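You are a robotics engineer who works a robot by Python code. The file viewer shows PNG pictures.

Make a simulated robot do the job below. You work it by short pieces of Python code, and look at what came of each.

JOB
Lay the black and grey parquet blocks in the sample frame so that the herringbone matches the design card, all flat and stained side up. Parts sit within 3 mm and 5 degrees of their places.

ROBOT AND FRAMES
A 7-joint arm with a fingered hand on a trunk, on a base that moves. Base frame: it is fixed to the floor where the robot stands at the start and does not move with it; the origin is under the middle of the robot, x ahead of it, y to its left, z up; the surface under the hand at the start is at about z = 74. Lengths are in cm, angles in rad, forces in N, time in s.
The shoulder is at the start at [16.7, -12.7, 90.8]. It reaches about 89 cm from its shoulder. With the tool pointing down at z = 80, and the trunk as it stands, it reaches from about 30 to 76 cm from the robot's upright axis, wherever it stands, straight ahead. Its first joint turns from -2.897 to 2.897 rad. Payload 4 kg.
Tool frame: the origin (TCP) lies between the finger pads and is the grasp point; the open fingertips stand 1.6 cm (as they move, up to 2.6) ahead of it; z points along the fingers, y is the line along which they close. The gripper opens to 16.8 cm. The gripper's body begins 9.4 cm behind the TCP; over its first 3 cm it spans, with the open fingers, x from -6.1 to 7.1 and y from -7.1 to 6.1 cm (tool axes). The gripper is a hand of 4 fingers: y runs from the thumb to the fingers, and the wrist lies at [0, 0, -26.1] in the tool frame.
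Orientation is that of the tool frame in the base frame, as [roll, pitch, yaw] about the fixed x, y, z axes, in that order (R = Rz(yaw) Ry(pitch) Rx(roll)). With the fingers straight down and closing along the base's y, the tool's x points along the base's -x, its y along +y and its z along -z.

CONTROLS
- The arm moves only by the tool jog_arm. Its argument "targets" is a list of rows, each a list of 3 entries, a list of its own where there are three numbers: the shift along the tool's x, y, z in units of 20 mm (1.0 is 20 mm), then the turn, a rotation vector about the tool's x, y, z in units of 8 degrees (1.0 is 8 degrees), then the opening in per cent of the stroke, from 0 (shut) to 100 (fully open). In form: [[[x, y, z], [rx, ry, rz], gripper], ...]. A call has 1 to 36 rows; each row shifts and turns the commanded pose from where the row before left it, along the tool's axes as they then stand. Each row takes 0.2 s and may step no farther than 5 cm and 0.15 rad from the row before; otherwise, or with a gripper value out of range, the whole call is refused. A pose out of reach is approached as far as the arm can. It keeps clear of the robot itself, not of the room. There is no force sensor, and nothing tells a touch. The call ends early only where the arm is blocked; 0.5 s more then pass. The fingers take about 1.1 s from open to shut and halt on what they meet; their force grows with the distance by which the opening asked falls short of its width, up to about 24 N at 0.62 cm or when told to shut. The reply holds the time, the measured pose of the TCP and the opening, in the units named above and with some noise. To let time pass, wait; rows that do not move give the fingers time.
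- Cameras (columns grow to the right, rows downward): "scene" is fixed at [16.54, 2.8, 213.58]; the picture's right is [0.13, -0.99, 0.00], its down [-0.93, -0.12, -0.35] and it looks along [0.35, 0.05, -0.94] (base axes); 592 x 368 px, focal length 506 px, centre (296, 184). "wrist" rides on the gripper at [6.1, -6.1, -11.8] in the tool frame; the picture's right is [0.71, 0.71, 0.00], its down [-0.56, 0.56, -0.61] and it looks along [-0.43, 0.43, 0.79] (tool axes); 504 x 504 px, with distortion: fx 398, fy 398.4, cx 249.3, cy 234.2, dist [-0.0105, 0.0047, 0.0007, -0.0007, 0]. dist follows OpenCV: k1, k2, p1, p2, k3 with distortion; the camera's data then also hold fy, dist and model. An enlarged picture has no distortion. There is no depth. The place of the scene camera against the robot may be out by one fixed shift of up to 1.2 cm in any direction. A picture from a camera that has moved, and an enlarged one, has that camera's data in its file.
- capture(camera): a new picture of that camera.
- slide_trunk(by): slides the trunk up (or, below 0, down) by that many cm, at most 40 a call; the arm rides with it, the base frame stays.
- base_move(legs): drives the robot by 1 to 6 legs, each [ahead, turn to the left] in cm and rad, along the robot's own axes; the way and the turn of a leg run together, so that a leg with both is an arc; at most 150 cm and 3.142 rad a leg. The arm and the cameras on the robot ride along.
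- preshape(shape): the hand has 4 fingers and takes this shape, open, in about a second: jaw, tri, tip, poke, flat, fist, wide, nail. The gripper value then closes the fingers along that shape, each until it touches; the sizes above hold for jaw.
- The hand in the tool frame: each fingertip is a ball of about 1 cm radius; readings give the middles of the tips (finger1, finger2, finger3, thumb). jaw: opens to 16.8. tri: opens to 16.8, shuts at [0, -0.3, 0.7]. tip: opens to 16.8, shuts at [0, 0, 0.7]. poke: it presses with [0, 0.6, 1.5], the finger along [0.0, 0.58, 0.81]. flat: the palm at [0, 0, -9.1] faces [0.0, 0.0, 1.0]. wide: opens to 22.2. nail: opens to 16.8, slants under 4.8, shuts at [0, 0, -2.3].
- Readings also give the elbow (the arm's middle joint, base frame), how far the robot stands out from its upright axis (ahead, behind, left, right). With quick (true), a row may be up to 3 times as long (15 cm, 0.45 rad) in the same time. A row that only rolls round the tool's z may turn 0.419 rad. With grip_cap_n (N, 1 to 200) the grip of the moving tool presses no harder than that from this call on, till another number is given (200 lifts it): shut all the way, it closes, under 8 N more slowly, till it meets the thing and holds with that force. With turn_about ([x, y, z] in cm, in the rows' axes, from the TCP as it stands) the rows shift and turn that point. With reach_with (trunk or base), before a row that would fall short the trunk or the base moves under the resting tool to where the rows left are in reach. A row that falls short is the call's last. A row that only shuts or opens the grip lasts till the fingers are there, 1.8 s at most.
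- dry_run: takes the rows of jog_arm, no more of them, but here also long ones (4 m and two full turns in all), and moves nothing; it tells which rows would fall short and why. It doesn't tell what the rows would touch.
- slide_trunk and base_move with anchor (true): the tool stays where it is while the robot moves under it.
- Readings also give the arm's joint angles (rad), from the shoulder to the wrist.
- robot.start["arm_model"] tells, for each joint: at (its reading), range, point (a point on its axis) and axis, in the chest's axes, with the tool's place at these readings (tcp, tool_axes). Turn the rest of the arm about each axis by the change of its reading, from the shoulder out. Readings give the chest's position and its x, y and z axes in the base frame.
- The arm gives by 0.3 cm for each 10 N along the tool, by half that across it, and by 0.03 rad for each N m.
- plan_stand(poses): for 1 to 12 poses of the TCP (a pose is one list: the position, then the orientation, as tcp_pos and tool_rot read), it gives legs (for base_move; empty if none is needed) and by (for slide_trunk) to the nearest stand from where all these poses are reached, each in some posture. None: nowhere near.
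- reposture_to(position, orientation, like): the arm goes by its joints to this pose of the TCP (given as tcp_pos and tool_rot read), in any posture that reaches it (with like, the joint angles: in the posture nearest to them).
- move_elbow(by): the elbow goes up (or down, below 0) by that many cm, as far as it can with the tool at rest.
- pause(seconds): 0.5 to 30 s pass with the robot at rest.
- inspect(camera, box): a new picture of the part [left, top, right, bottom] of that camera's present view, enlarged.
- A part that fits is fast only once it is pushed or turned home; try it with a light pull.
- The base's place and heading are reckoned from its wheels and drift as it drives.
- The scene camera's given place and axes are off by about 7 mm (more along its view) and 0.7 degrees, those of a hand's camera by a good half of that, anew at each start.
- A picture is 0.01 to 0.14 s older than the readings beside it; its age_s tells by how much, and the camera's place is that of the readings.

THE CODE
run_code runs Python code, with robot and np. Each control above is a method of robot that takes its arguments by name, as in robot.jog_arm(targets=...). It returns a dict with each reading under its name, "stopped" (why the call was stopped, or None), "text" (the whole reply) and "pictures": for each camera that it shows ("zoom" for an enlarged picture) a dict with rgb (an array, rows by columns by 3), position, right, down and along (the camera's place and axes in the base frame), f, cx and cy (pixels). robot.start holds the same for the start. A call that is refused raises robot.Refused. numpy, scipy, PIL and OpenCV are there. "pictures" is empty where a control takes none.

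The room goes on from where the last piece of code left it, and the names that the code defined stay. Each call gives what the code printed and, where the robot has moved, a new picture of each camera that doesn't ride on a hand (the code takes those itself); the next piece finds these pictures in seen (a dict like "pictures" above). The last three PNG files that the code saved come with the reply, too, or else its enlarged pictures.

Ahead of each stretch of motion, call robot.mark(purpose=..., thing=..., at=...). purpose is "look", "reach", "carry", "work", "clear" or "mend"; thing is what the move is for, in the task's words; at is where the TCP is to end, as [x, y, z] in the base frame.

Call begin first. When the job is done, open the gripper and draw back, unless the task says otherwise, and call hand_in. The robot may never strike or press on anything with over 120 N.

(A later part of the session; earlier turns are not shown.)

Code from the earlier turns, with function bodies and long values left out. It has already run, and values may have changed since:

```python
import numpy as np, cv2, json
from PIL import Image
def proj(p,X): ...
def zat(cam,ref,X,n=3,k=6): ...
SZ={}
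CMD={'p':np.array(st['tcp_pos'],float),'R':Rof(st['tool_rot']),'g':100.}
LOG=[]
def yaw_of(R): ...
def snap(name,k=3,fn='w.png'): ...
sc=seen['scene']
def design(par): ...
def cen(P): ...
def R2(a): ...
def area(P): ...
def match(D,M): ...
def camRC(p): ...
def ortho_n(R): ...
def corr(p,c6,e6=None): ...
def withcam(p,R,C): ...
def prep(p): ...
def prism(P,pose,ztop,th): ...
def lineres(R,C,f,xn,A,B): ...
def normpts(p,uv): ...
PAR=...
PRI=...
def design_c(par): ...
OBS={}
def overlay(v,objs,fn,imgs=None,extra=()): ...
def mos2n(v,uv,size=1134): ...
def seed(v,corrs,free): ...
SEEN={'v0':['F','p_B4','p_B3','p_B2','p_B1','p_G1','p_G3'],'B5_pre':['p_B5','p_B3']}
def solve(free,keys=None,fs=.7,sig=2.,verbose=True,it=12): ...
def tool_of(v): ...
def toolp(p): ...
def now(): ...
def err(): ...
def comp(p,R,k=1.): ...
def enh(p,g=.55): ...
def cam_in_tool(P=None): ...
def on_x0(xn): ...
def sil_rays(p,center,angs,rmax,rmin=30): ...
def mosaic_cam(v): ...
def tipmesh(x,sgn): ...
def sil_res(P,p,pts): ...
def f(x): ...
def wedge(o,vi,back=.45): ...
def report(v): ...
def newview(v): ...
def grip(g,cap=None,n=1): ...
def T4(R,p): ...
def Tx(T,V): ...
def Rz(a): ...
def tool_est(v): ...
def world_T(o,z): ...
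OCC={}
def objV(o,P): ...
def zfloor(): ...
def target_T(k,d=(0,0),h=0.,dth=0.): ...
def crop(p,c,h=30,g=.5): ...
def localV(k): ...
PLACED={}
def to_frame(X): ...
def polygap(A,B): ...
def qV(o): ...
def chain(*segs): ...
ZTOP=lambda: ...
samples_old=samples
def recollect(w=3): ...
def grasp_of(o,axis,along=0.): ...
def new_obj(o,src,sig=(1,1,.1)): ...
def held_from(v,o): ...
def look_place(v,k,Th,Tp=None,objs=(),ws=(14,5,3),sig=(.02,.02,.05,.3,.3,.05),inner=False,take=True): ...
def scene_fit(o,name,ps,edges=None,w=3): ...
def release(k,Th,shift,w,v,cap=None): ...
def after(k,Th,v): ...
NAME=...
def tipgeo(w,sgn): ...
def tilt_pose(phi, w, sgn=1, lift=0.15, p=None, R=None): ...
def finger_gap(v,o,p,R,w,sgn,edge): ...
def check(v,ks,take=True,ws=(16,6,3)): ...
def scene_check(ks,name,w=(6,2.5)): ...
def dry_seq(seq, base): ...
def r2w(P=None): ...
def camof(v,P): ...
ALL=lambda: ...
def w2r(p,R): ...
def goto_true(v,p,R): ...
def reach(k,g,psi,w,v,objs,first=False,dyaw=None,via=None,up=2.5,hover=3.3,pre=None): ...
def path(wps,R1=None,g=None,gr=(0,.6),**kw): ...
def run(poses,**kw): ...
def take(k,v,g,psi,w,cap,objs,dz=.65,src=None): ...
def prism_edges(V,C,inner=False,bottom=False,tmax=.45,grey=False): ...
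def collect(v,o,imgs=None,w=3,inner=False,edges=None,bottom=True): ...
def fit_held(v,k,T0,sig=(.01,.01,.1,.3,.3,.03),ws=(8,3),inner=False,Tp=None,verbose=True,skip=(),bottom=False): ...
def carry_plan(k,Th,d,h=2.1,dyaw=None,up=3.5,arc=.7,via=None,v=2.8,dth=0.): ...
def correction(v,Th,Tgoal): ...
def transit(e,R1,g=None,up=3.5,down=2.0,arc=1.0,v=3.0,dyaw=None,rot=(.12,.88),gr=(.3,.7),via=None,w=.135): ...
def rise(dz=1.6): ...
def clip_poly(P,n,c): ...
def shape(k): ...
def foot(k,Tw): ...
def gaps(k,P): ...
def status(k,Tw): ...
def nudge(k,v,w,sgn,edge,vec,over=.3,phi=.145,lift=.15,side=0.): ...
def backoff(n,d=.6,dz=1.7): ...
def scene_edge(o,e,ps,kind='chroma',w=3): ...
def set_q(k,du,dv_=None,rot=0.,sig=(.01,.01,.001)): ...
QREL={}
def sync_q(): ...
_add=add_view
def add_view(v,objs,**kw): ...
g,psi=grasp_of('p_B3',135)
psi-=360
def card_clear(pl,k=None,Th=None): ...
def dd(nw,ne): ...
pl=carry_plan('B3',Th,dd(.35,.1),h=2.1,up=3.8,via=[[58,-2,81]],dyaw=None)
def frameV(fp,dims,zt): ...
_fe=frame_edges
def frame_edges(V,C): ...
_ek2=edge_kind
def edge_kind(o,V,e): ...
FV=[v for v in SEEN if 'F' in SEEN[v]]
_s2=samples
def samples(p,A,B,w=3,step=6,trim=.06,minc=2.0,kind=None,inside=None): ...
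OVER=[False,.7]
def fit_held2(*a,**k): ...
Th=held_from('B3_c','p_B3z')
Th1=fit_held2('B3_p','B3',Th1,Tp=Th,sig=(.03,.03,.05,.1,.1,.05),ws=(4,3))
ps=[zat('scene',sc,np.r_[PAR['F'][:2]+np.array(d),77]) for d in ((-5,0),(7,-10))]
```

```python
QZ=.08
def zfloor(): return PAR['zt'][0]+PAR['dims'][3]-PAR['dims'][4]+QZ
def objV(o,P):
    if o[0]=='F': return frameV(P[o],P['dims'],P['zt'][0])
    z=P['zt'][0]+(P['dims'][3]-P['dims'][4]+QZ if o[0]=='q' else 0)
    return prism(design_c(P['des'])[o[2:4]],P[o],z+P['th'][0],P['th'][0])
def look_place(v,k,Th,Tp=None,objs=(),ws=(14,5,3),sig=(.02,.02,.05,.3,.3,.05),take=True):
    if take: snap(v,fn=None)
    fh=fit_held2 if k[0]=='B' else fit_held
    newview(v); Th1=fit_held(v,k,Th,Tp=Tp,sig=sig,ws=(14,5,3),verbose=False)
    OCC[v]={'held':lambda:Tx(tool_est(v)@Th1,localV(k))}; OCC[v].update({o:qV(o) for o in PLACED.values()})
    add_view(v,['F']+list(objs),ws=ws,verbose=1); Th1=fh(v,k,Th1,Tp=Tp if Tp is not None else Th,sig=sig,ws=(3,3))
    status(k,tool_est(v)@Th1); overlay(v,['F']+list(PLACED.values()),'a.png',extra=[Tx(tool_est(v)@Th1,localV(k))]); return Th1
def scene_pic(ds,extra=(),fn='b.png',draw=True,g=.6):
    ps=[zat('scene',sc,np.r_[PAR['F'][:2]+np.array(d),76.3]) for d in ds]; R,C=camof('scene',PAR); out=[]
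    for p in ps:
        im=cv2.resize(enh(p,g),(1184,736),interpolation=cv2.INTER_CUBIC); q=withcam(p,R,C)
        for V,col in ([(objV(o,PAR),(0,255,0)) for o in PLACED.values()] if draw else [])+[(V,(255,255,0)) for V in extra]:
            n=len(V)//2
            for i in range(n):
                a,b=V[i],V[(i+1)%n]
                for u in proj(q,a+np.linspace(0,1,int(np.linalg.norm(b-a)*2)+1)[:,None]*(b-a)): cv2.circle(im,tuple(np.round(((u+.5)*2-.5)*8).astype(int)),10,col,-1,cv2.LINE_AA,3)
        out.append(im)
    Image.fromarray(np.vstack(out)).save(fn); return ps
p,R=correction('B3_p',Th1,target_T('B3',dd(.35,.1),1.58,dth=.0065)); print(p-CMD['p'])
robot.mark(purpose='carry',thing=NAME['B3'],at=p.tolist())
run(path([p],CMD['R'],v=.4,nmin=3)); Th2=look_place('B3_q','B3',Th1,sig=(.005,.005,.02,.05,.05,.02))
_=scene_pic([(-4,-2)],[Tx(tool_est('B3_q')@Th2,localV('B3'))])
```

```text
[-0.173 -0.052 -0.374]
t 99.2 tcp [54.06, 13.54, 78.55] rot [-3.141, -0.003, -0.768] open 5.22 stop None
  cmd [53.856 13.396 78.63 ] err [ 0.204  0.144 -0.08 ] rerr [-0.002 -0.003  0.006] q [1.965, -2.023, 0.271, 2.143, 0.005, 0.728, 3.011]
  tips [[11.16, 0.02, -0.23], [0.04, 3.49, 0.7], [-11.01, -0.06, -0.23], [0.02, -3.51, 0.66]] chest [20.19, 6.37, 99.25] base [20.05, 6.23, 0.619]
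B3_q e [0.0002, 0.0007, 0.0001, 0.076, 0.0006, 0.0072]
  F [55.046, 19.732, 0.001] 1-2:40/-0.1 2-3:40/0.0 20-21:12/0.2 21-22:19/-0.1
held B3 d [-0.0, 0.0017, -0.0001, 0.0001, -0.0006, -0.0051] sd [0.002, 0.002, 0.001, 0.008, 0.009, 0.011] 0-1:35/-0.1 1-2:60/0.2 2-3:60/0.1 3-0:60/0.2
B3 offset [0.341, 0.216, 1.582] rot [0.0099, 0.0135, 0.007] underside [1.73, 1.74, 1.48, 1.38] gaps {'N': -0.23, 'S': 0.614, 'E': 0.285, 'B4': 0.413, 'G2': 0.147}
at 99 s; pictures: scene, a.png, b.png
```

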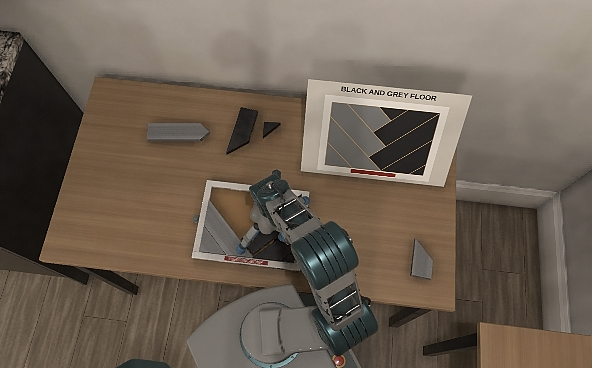

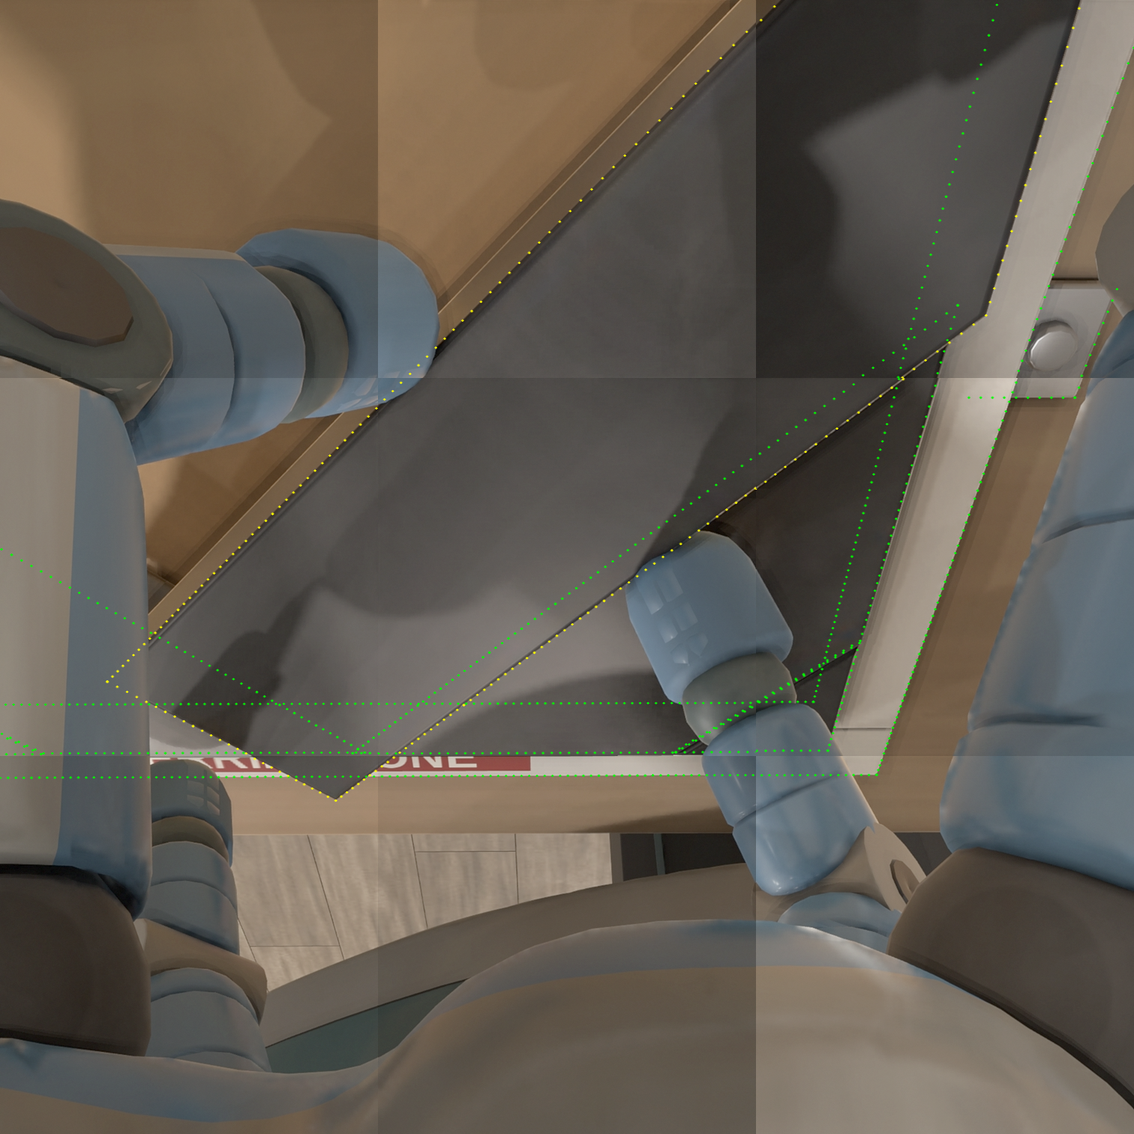

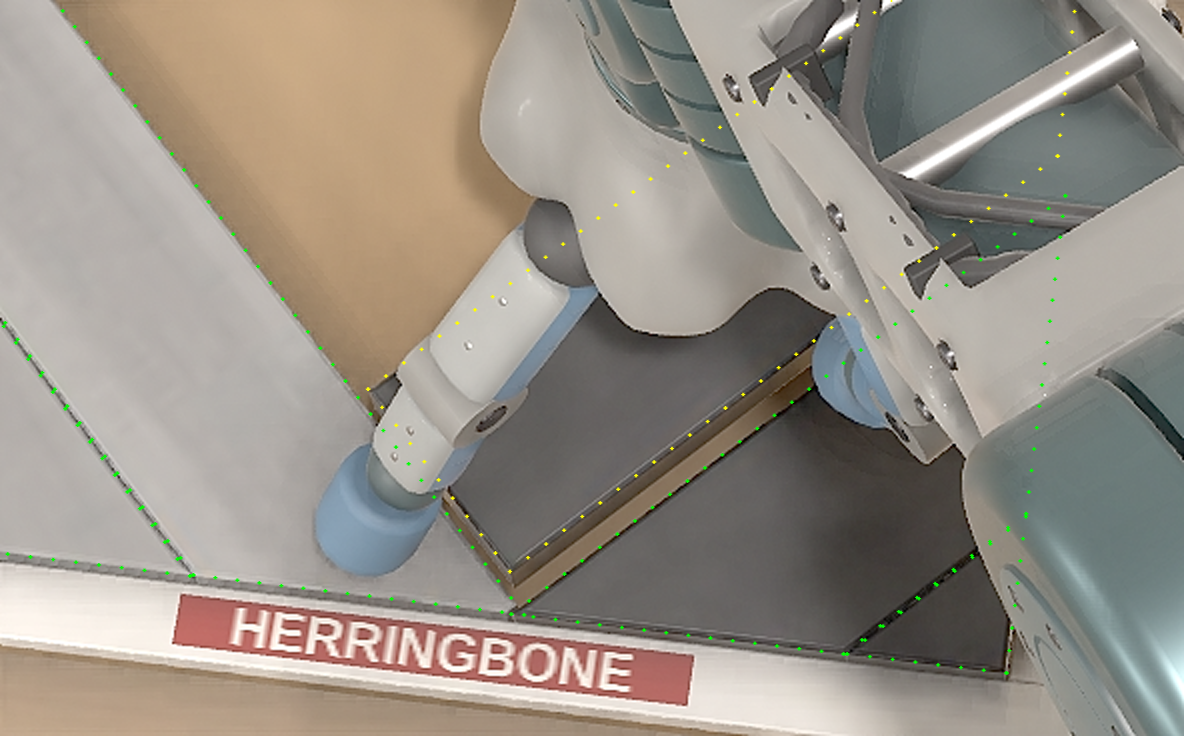

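```python
print(CMD, QREL)
for k,v in design_c(PAR['des']).items(): print(k,np.round(v,2).tolist())
```

```text
{'p': array([53.856, 13.396, 78.63 ]), 'R': array([[ 0.715, -0.699, -0.   ],
       [-0.699, -0.715, -0.   ],
       [ 0.   ,  0.   , -1.   ]]), 'g': 27.976190476190478} {'G2': (array([0.02 , 0.043]), -0.0008), 'G1': (array([-0.01,  0.04]), 0.0), 'B4': (array([-0.01, -0.03]), 0.0), 'B5': (array([-0.  , -0.03]), 0.0)}
G1 [[-2.22, 13.17], [-9.69, 13.17], [-9.69, 5.71]]
G2 [[5.56, 13.17], [-2.14, 13.17], [-9.69, 5.63], [-9.69, -2.07]]
G3 [[9.69, 13.17], [5.64, 13.17], [-5.53, 2.0], [-1.68, -1.85], [9.69, 9.51]]
G4 [[9.69, 9.43], [2.26, 2.0], [6.11, -1.85], [9.69, 1.73]]
B1 [[9.69, 1.65], [6.15, -1.89], [9.69, -5.43]]
B2 [[2.22, 1.96], [-1.64, -1.89], [9.69, -13.21], [9.69, -5.51]]
B3 [[-5.57, 1.96], [-9.42, -1.89], [1.86, -13.17], [9.57, -13.17]]
B4 [[-9.69, -1.7], [-9.69, -9.41], [-5.92, -13.17], [1.78, -13.17]]
B5 [[-9.69, -9.49], [-9.69, -13.17], [-6.0, -13.17]]
at 99 s; pictures: none, as the robot has not moved
```

```python
release('B3',Th2,[0,0,0],6.5,'B3_o')
```

```text
t 100.5 tcp [54.04, 13.54, 78.54] rot [-3.141, -0.003, -0.768] open 6.55 stop None
  cmd [53.856 13.396 78.63 ] err [ 0.184  0.144 -0.09 ] rerr [-0.002 -0.003  0.006] q [1.965, -2.023, 0.271, 2.143, 0.005, 0.726, 3.011]
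  tips [[12.31, 0.0, -1.18], [-0.07, 4.25, 0.66], [-12.32, -0.04, -1.18], [-0.03, -4.15, 0.69]] chest [20.19, 6.36, 99.25] base [20.05, 6.23, 0.619]
hand says B3 offset [0.304, 0.224, 1.554] rot [0.01, 0.0132, 0.0064] underside [1.7, 1.71, 1.45, 1.35] gaps {'N': -0.189, 'S': 0.579, 'E': 0.291, 'B4': 0.398, 'G2': 0.117}
B3_o e [0.0001, 0.0006, -0.0, 0.0556, 0.0149, -0.0106]
  F [55.044, 19.732, 0.001] 1-2:40/-0.0 2-3:40/0.0 20-21:12/0.1 21-22:22/-0.0
  q_B3 [54.338, 13.283, 0.018] 1-2:40/2.6 2-3:6/-0.0 3-0:40/0.2
B3 offset [0.039, 0.072, 0.0] rot [0.0, 0.0, 0.0172] underside [0.0, 0.0, 0.0, 0.0] gaps {'N': 0.005, 'S': 0.264, 'E': 0.167, 'B4': 0.001, 'G2': 0.009}
at 101 s; pictures: scene, a.png
```

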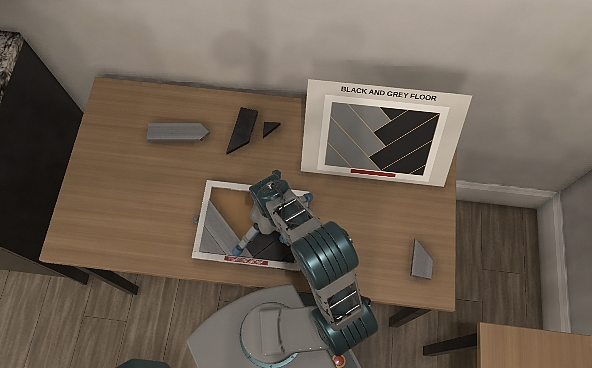

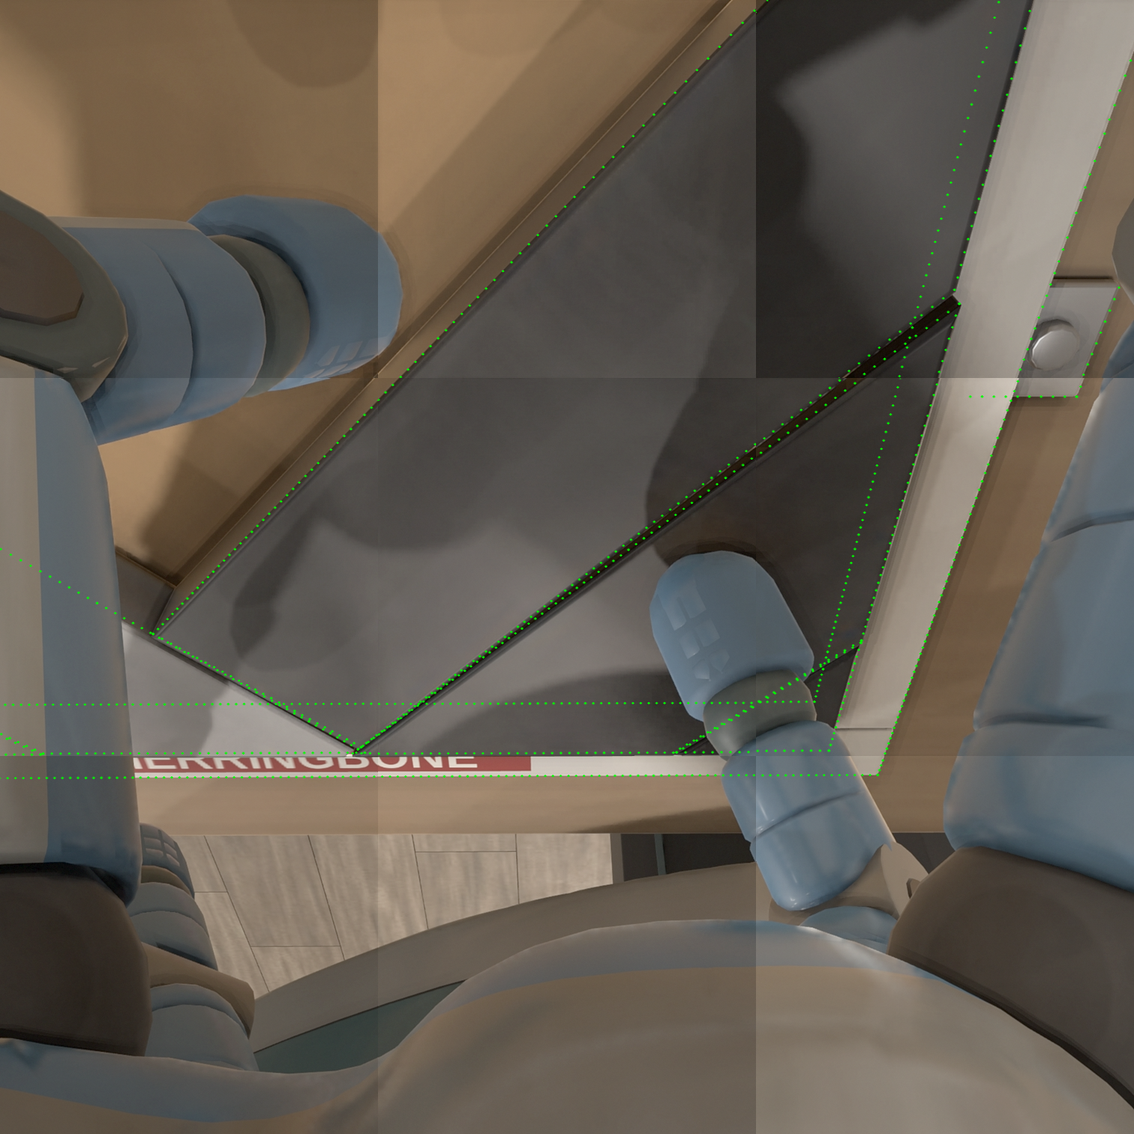

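View /tmp/a.png

```text
The path /tmp/a.png does not exist. Please provide a valid path.
```

```python
ps=scene_pic([(8,-11),(-6,-1)],draw=False)
p,R=tilt_pose(.145,6.5,-1,.15); finger_gap('B3_o','q_B3',p,R,6.5,-1,(3,0))
print(to_frame(tool_est('B3_o')[:3,3][None]))
```

```text
finger gap 0.99 centre over top 0.14 heel over floor 0.41 other heel 1.8
[[-0.525 -6.395]]
at 101 s; pictures: b.png
```

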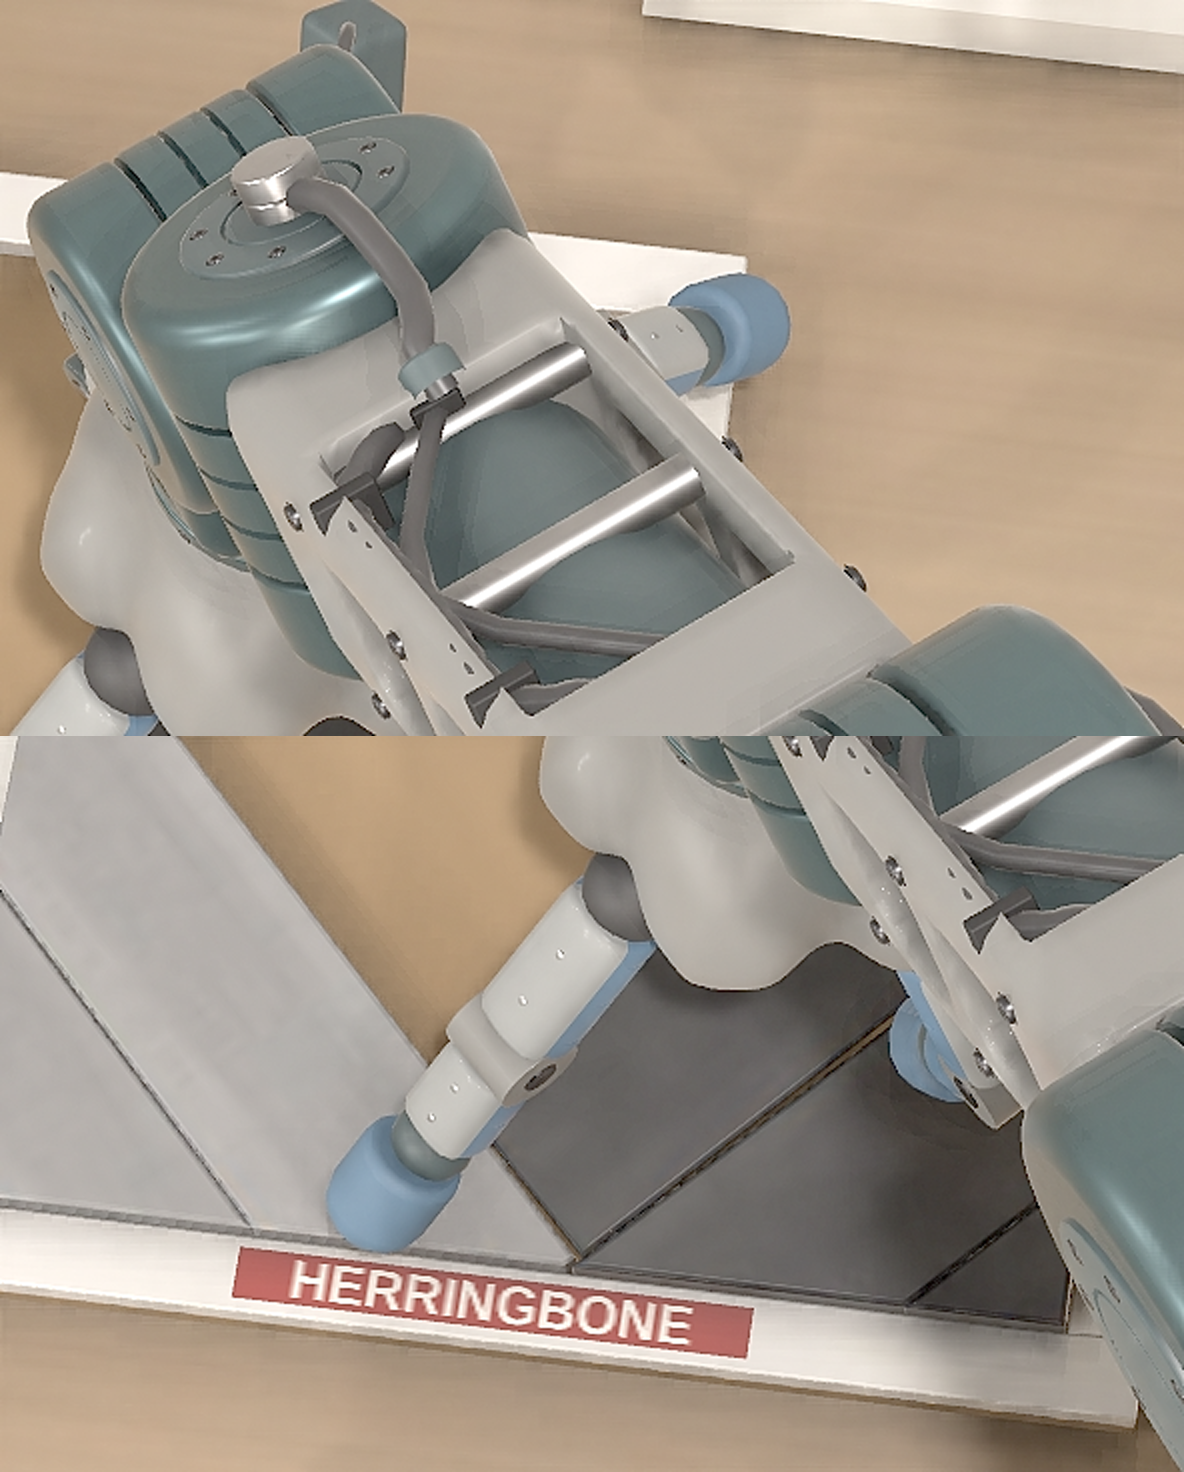

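```python
set_q('B3',(0.27,0.15),rot=.004)
n=nudge('B3','B3_o',6.5,-1,(3,0),[-0.45,-0.1],over=.25)
QREL.pop('B3'); check('B3_n',['B3'])
ps=scene_pic([(8,-11),(-6,-1)],draw=False)
```

```text
finger gap 0.77 centre over top 0.14 heel over floor 0.41 other heel 1.8
t 102.5 tcp [53.05, 12.91, 77.95] rot [3.0, -0.002, -0.768] open 6.61 stop None
  cmd [52.86  12.746 78.06 ] err [ 0.19   0.164 -0.11 ] rerr [ 0.001 -0.004  0.006] q [2.014, -2.082, 0.391, 2.004, 0.03, 0.885, 3.002]
  tips [[12.37, -0.02, -1.18], [-0.07, 4.25, 0.66], [-12.46, 0.08, -1.11], [-0.04, -4.33, 0.74]] chest [20.12, 6.12, 99.54] base [20.05, 6.23, 0.619]
B3_n e [-0.0003, 0.0013, 0.0008, 0.0297, 0.0137, -0.0507]
  F [55.042, 19.732, 0.001] 1-2:40/-0.0 2-3:40/0.0 20-21:11/0.1 21-22:27/-0.1
  q_B3 [54.23, 13.142, 0.001] 3-0:20/-0.0
B3 offset [-0.068, -0.068, 0.0] rot [0.0, 0.0, 0.0005] underside [0.0, 0.0, 0.0, 0.0] gaps {'N': 0.221, 'S': 0.232, 'E': -0.019, 'B4': -0.017, 'G2': 0.075}
at 102 s; pictures: scene, a.png, b.png
```

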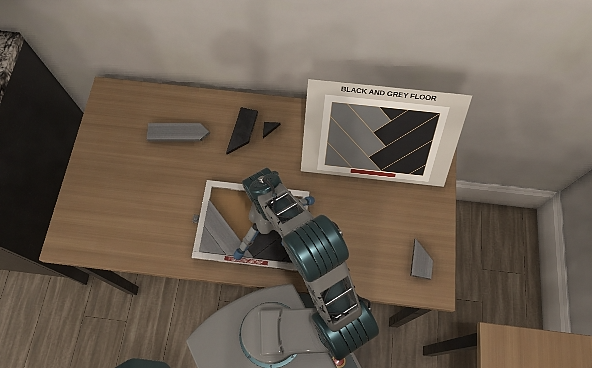

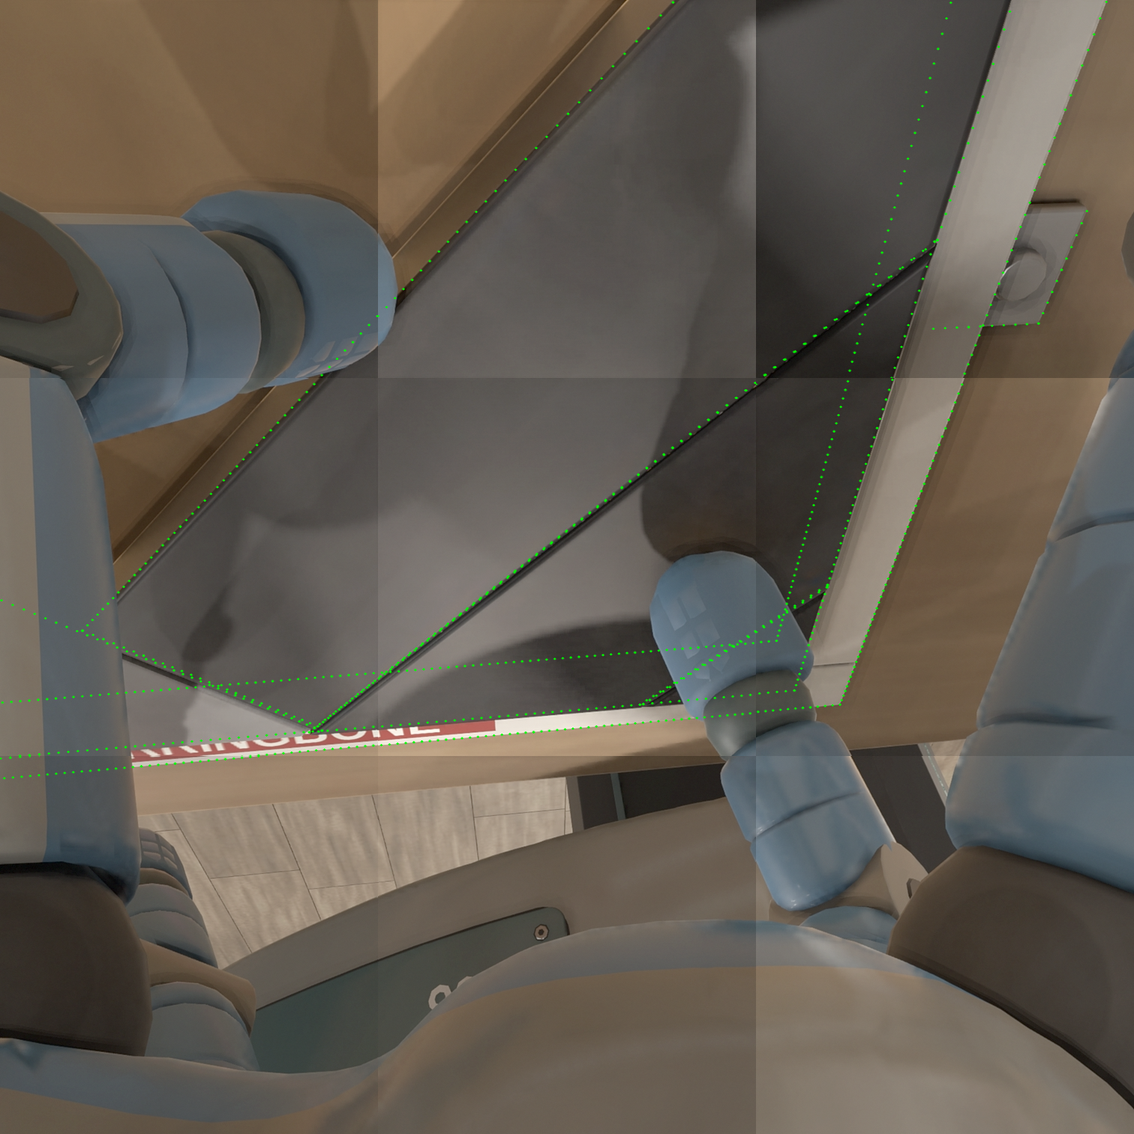

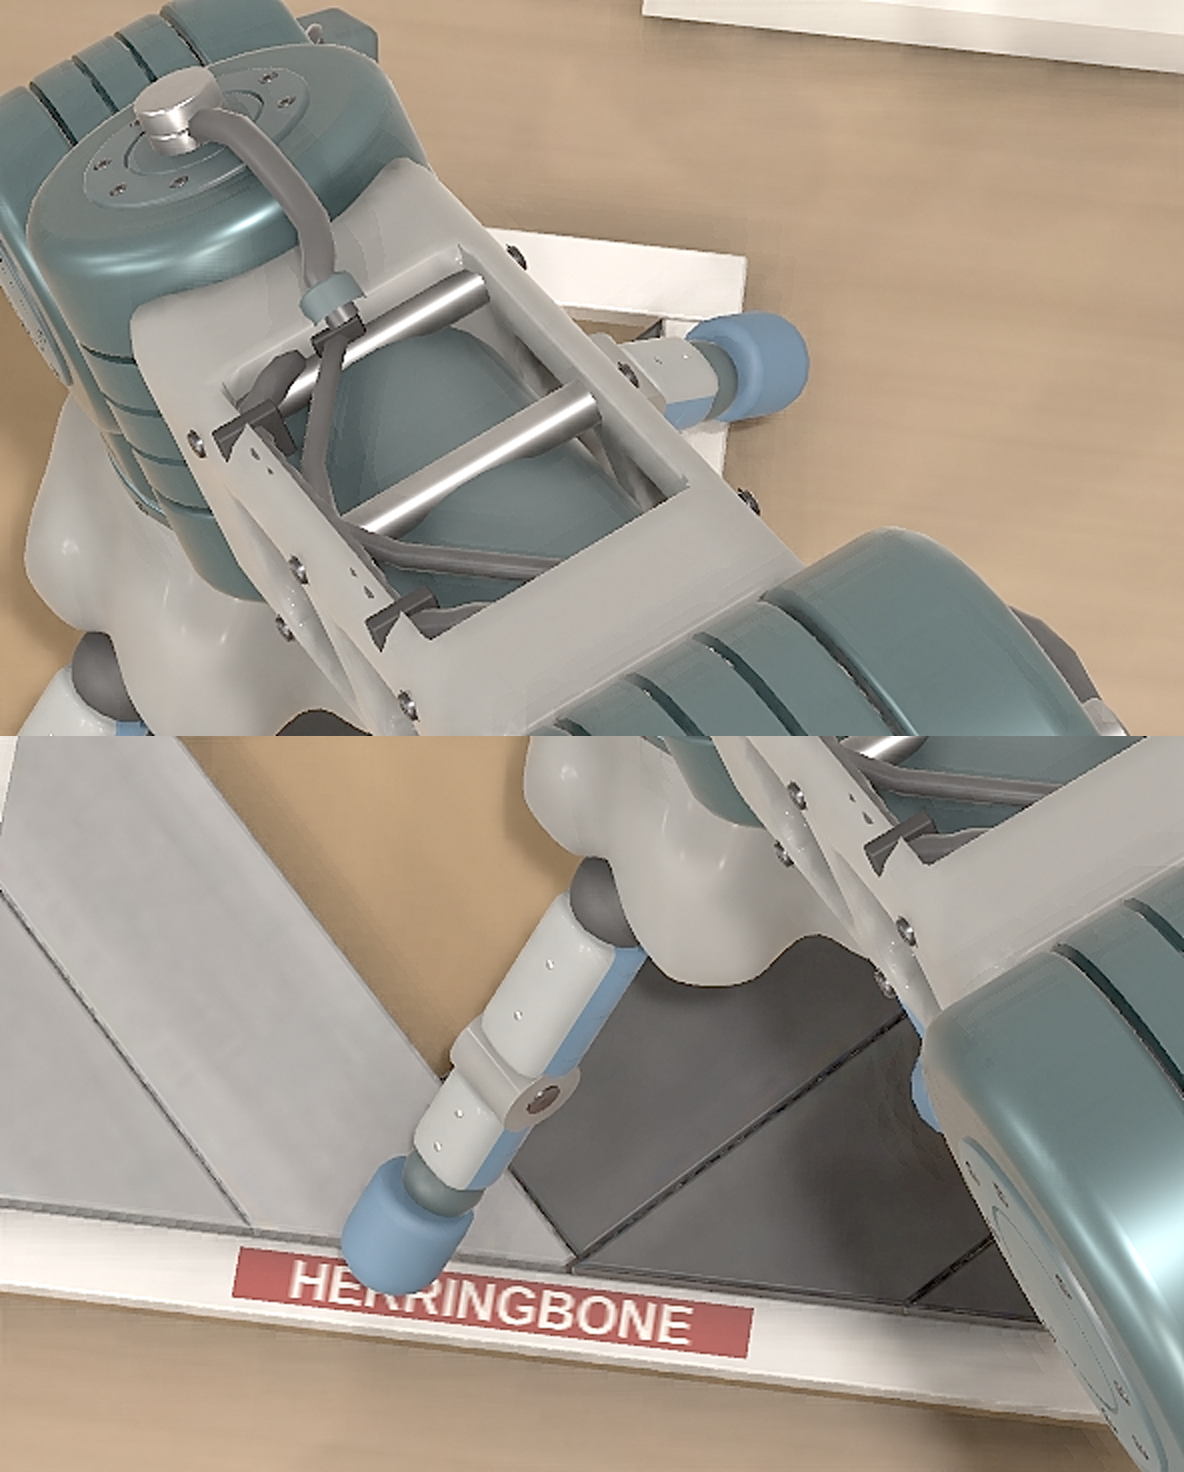

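```python
set_q('B3',(-0.08,-0.03))
g,psi=grasp_of('p_G3',45); print(g,psi)
reach('G3',g,psi,6.9,'G3_h',['p_G3'],pre=backoff(n),up=2.5)
```

```text
[81.004 46.855] -83.16911536827776
30 every row is in reach

t 108.8 tcp [80.22, 47.36, 78.83] rot [3.138, 0.002, 1.7] open 6.84 stop None
  cmd [80.2   47.24  78.952] err [ 0.02   0.12  -0.122] rerr [-0.002 -0.004  0.001] q [0.623, -0.784, 1.133, 0.66, 0.01, 1.346, 0.639]
  tips [[12.37, -0.02, -1.18], [0.01, 4.41, 0.68], [-12.46, 0.08, -1.11], [0.05, -4.42, 0.67]] chest [20.03, 6.24, 99.91] base [20.05, 6.23, 0.619]
G3_h e [-0.001, -0.0019, -0.0001, -0.0481, 0.0068, -0.0525]
  p_G3 [80.982, 46.86, -2.237] 0-1:35/0.1 1-2:40/0.1 2-3:40/-0.0 8-9:40/0.2 4-0:28/-0.2
at 109 s; pictures: scene, a.png
```

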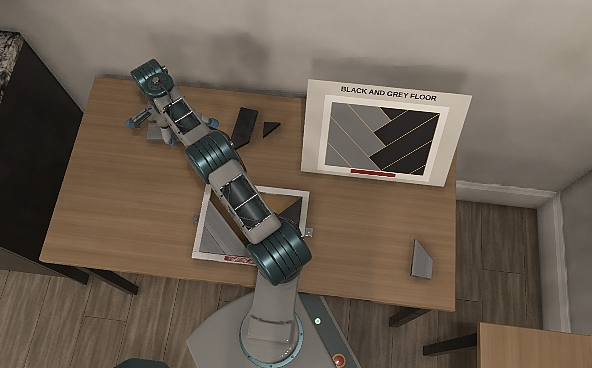

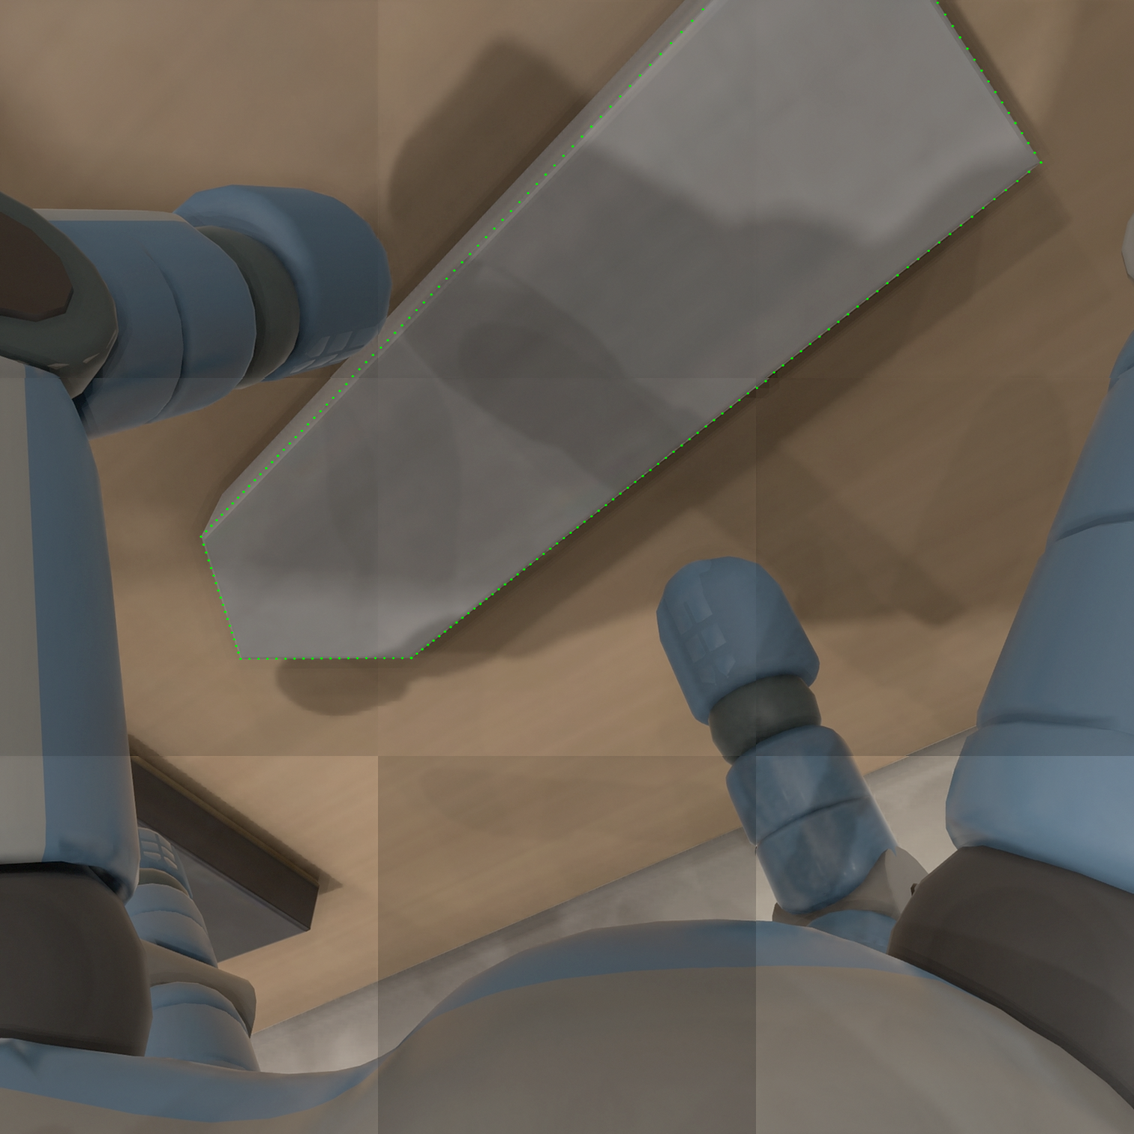

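```python
g,psi=grasp_of('p_G3',45)
Th=take('G3','G3_h',g,psi,4.7,3.2,[])
```

```text
[-0.055 -0.089 -2.586]
t 111.3 tcp [80.13, 47.14, 76.31] rot [3.137, 0.0, 1.7] open 5.36 stop None
  cmd [80.145 47.151 76.366] err [-0.015 -0.011 -0.056] rerr [ 0.001 -0.005  0.002] q [0.642, -0.806, 1.164, 0.689, 0.01, 1.286, 0.642]
  tips [[11.72, -0.02, -0.65], [-0.01, 3.52, 0.7], [-11.71, 0.01, -0.77], [-0.02, -3.45, 0.61]] chest [20.03, 6.23, 99.91] base [20.05, 6.23, 0.619]
G3_c e [-0.0011, -0.0009, 0.0004, -0.0489, 0.0291, -0.0267]
  p_G3z [80.954, 46.808, -2.238] 0-1:39/0.1 1-2:40/-0.0 2-3:40/0.0 8-9:40/0.1 4-0:29/-0.2
[ 0.078 -0.015  2.248] moved [-0.025 -0.056 -0.   ]
at 111 s; pictures: scene, a.png
```

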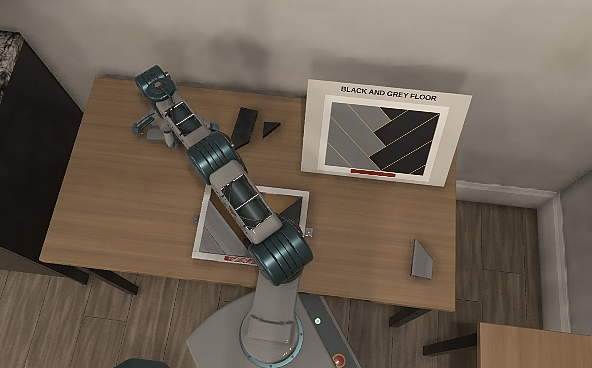

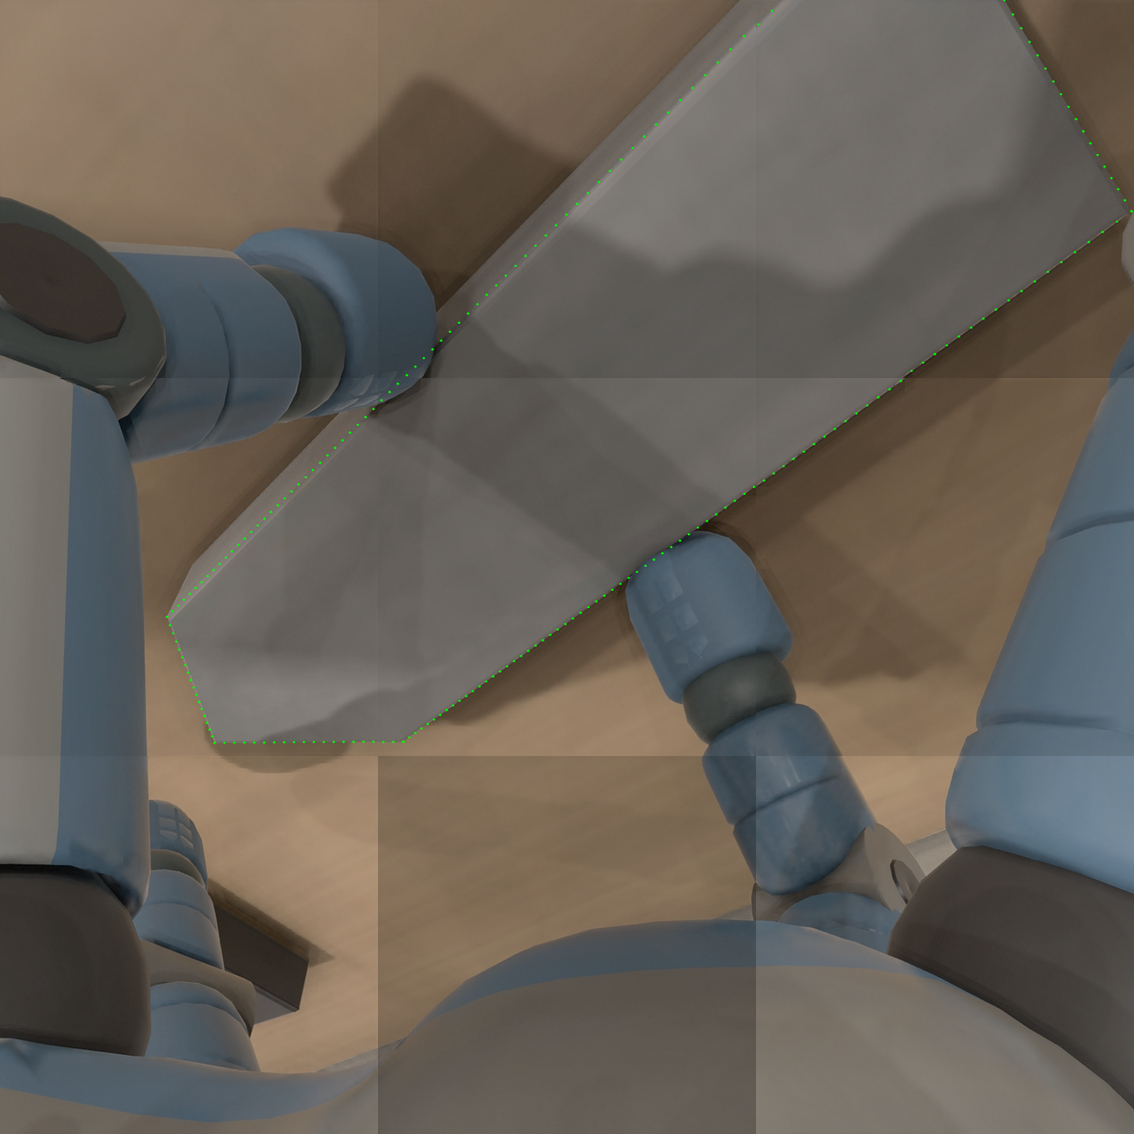

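```python
pl=carry_plan('G3',Th,dd(0.02,0.3),h=2.1,up=3.8); print(card_clear(pl,'G3',Th))
run(pl); Th1=look_place('G3_p','G3',Th,objs=['q_G2'] if False else [])
```

```text
28 every row is in reach

12.3
t 117.4 tcp [57.33, 25.96, 79.22] rot [-3.141, 0.003, -2.345] open 4.61 stop None
  cmd [57.234 25.971 79.211] err [ 0.096 -0.011  0.009] rerr [ 0.002 -0.003 -0.   ] q [1.716, -2.0, 0.501, 1.789, 0.002, 0.85, -1.468]
  tips [[12.46, -0.03, -1.16], [0.04, 3.32, 0.6], [-12.36, 0.05, -1.24], [-0.01, -3.26, 0.7]] chest [20.09, 6.18, 100.2] base [20.05, 6.23, 0.619]
G3_p e [0.0019, -0.0001, -0.0007, 0.069, 0.0184, -0.015]
  F [55.037, 19.736, 0.001] 0-1:40/0.1 3-0:15/-0.2 15-12:40/0.0 17-18:15/-0.4
held G3 d [-0.0, 0.0012, 0.0005, -0.0957, -0.0, -0.0016] sd [0.019, 0.02, 0.015, 0.076, 0.3, 0.05] 4-0:19/0.0
G3 offset [0.158, -0.272, 2.123] rot [-0.0025, -0.0036, 0.0006] underside [2.13, 2.12, 2.1, 2.13, 2.14] gaps {'N': -0.102, 'W': 0.305, 'G2': 0.364, 'B3': 0.053}
at 117 s; pictures: scene, a.png
```

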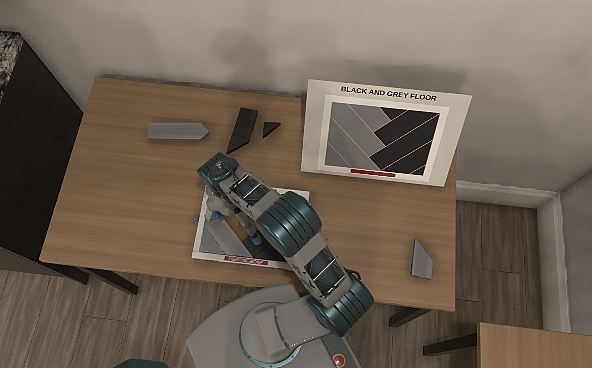

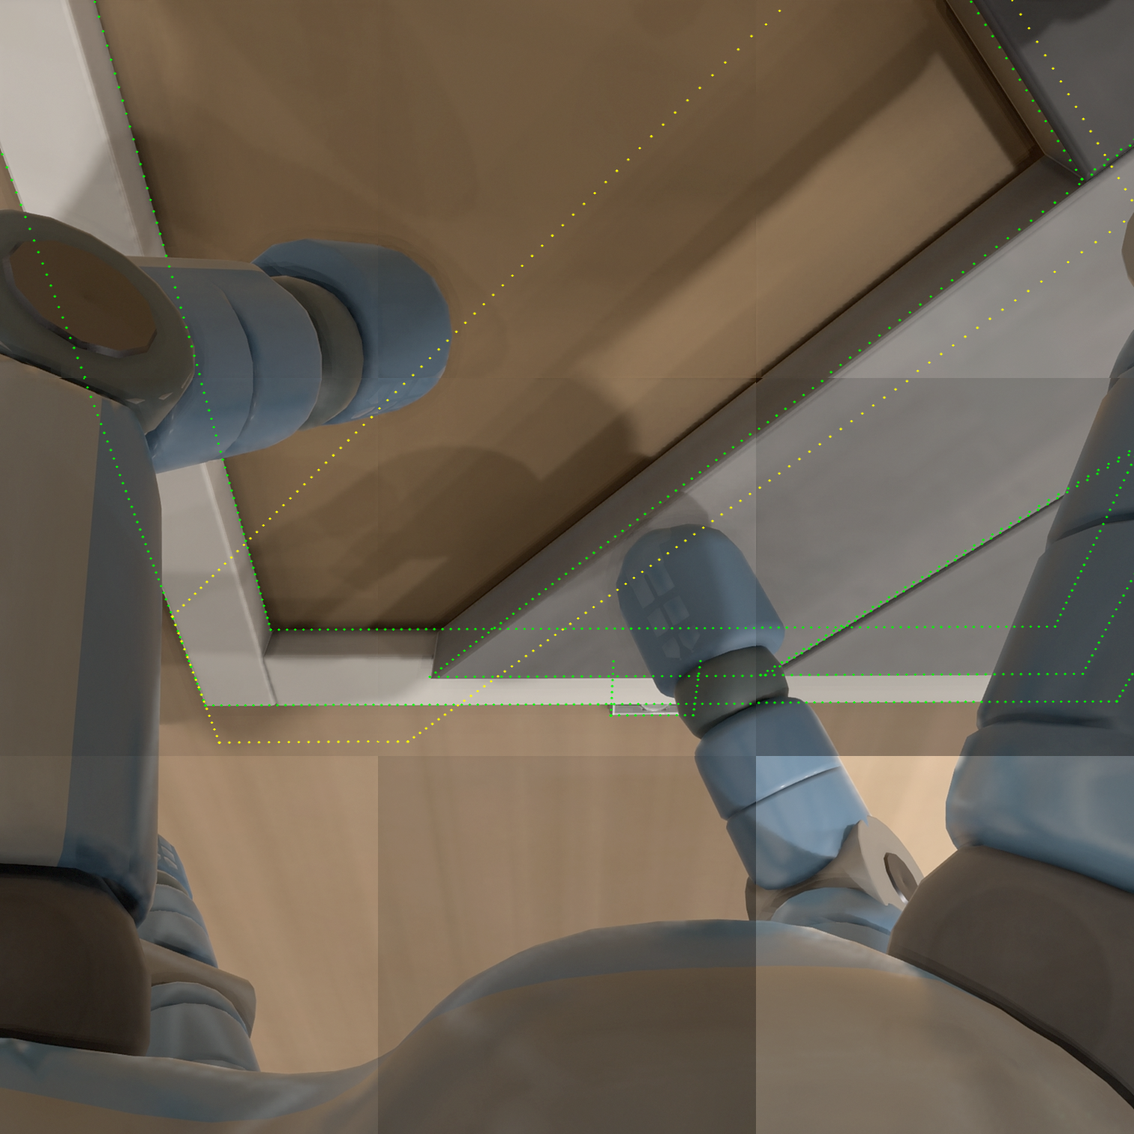

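```python
for L in LOG[-22:]:
    r=L[3]; print([x for x in L[:3] if not isinstance(x,(np.ndarray,list))], {k:(np.round(r[k],2).tolist() if k in r else None) for k in ['time','tcp_pos','opening']}, )
print(LOG[-1][3].keys())
print(LOG[-2][3]['text'])
P=PAR['p_G3z']; p=zat('scene',sc,np.r_[P[:2],75.6]); 
R,C=camof('scene',PAR); q=withcam(p,R,C); im=cv2.resize(enh(p,.7),(1184,736),interpolation=cv2.INTER_CUBIC)
V=objV('p_G3z',PAR); n_=len(V)//2
for i in range(n_):
    a,b=V[i],V[(i+1)%n_]
    for u in proj(q,a+np.linspace(0,1,int(np.linalg.norm(b-a)*2)+1)[:,None]*(b-a)): cv2.circle(im,tuple(np.round(((u+.5)*2-.5)*8).astype(int)),10,(0,255,0),-1,cv2.LINE_AA,3)
Image.fromarray(im).save('b.png')
```

```text
[33.92857142857143] {'time': 49.5, 'tcp_pos': [71.59, 49.14, 79.02], 'opening': 5.67}
[21.428571428571427] {'time': 51.9, 'tcp_pos': [71.62, 49.21, 76.23], 'opening': 4.12}
[21.428571428571427] {'time': 56.2, 'tcp_pos': [47.66, 31.21, 78.57], 'opening': 4.07}
[21.428571428571427] {'time': 57.3, 'tcp_pos': [47.38, 31.23, 77.89], 'opening': 4.07}
[31.547619047619047] {'time': 59.0, 'tcp_pos': [47.52, 31.31, 77.76], 'opening': 5.3}
[41.07142857142857] {'time': 65.4, 'tcp_pos': [52.77, 42.99, 78.86], 'opening': 6.83}
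[27.976190476190478] {'time': 68.0, 'tcp_pos': [52.79, 43.17, 76.14], 'opening': 5.28}
[27.976190476190478] {'time': 74.2, 'tcp_pos': [50.69, 27.21, 78.98], 'opening': 5.29}
[27.976190476190478] {'time': 75.3, 'tcp_pos': [50.9, 27.15, 78.53], 'opening': 5.29}
[38.69047619047619] {'time': 76.6, 'tcp_pos': [50.91, 27.16, 78.48], 'opening': 6.52}
[38.69047619047619] {'time': 78.7, 'tcp_pos': [49.9, 27.95, 77.95], 'opening': 6.73}
[38.69047619047619] {'time': 80.5, 'tcp_pos': [50.05, 27.8, 77.89], 'opening': 6.36}
[38.69047619047619] {'time': 83.6, 'tcp_pos': [54.9, 33.08, 77.93], 'opening': 6.75}
[41.07142857142857] {'time': 89.3, 'tcp_pos': [65.31, -12.88, 79.06], 'opening': 7.08}
[27.976190476190478] {'time': 92.1, 'tcp_pos': [65.41, -13.05, 76.36], 'opening': 5.23}
[27.976190476190478] {'time': 98.3, 'tcp_pos': [54.14, 13.46, 78.96], 'opening': 5.22}
[27.976190476190478] {'time': 99.2, 'tcp_pos': [54.06, 13.54, 78.55], 'opening': 5.22}
[38.69047619047619] {'time': 100.5, 'tcp_pos': [54.04, 13.54, 78.54], 'opening': 6.55}
[38.69047619047619] {'time': 102.5, 'tcp_pos': [53.05, 12.91, 77.95], 'opening': 6.61}
[41.07142857142857] {'time': 108.8, 'tcp_pos': [80.22, 47.36, 78.83], 'opening': 6.84}
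[27.976190476190478] {'time': 111.3, 'tcp_pos': [80.13, 47.14, 76.31], 'opening': 5.36}
[27.976190476190478] {'time': 117.4, 'tcp_pos': [57.33, 25.96, 79.22], 'opening': 4.61}
dict_keys(['stopped', 'text', 'time', 'tcp_pos', 'tool_rot', 'opening', 'shape', 'fingertips', 'joint angles', 'elbow', "joints allow a turn about the tool's z of", 'trunk travel left (down, up)', 'robot x, y, heading', 'stands out', 'chest position', 'chest axes'])
time: 111.3
tcp_pos: [80.13, 47.14, 76.31]
tool_rot: [3.137, 0.0, 1.7]
opening: 5.36
shape: tip
fingertips: [[11.72, -0.02, -0.65], [-0.01, 3.52, 0.7], [-11.71, 0.01, -0.77], [-0.02, -3.45, 0.61]]
joint angles: [0.642, -0.806, 1.164, 0.689, 0.01, 1.286, 0.642]
elbow: [59.9, 27.16, 106.97]
joints allow a turn about the tool's z of: [2.443, -3.665]
trunk travel left (down, up): [-48.4, 10.6]
robot x, y, heading: [20.05, 6.23, 0.619]
stands out: [80.4, 25.9, 26.7, 26.7]
chest position: [20.03, 6.23, 99.91]
chest axes: [[0.8162, 0.5778, -0.0001], [-0.5778, 0.8162, 0.0], [0.0001, 0.0001, 1.0]]
at 117 s; pictures: b.png
```

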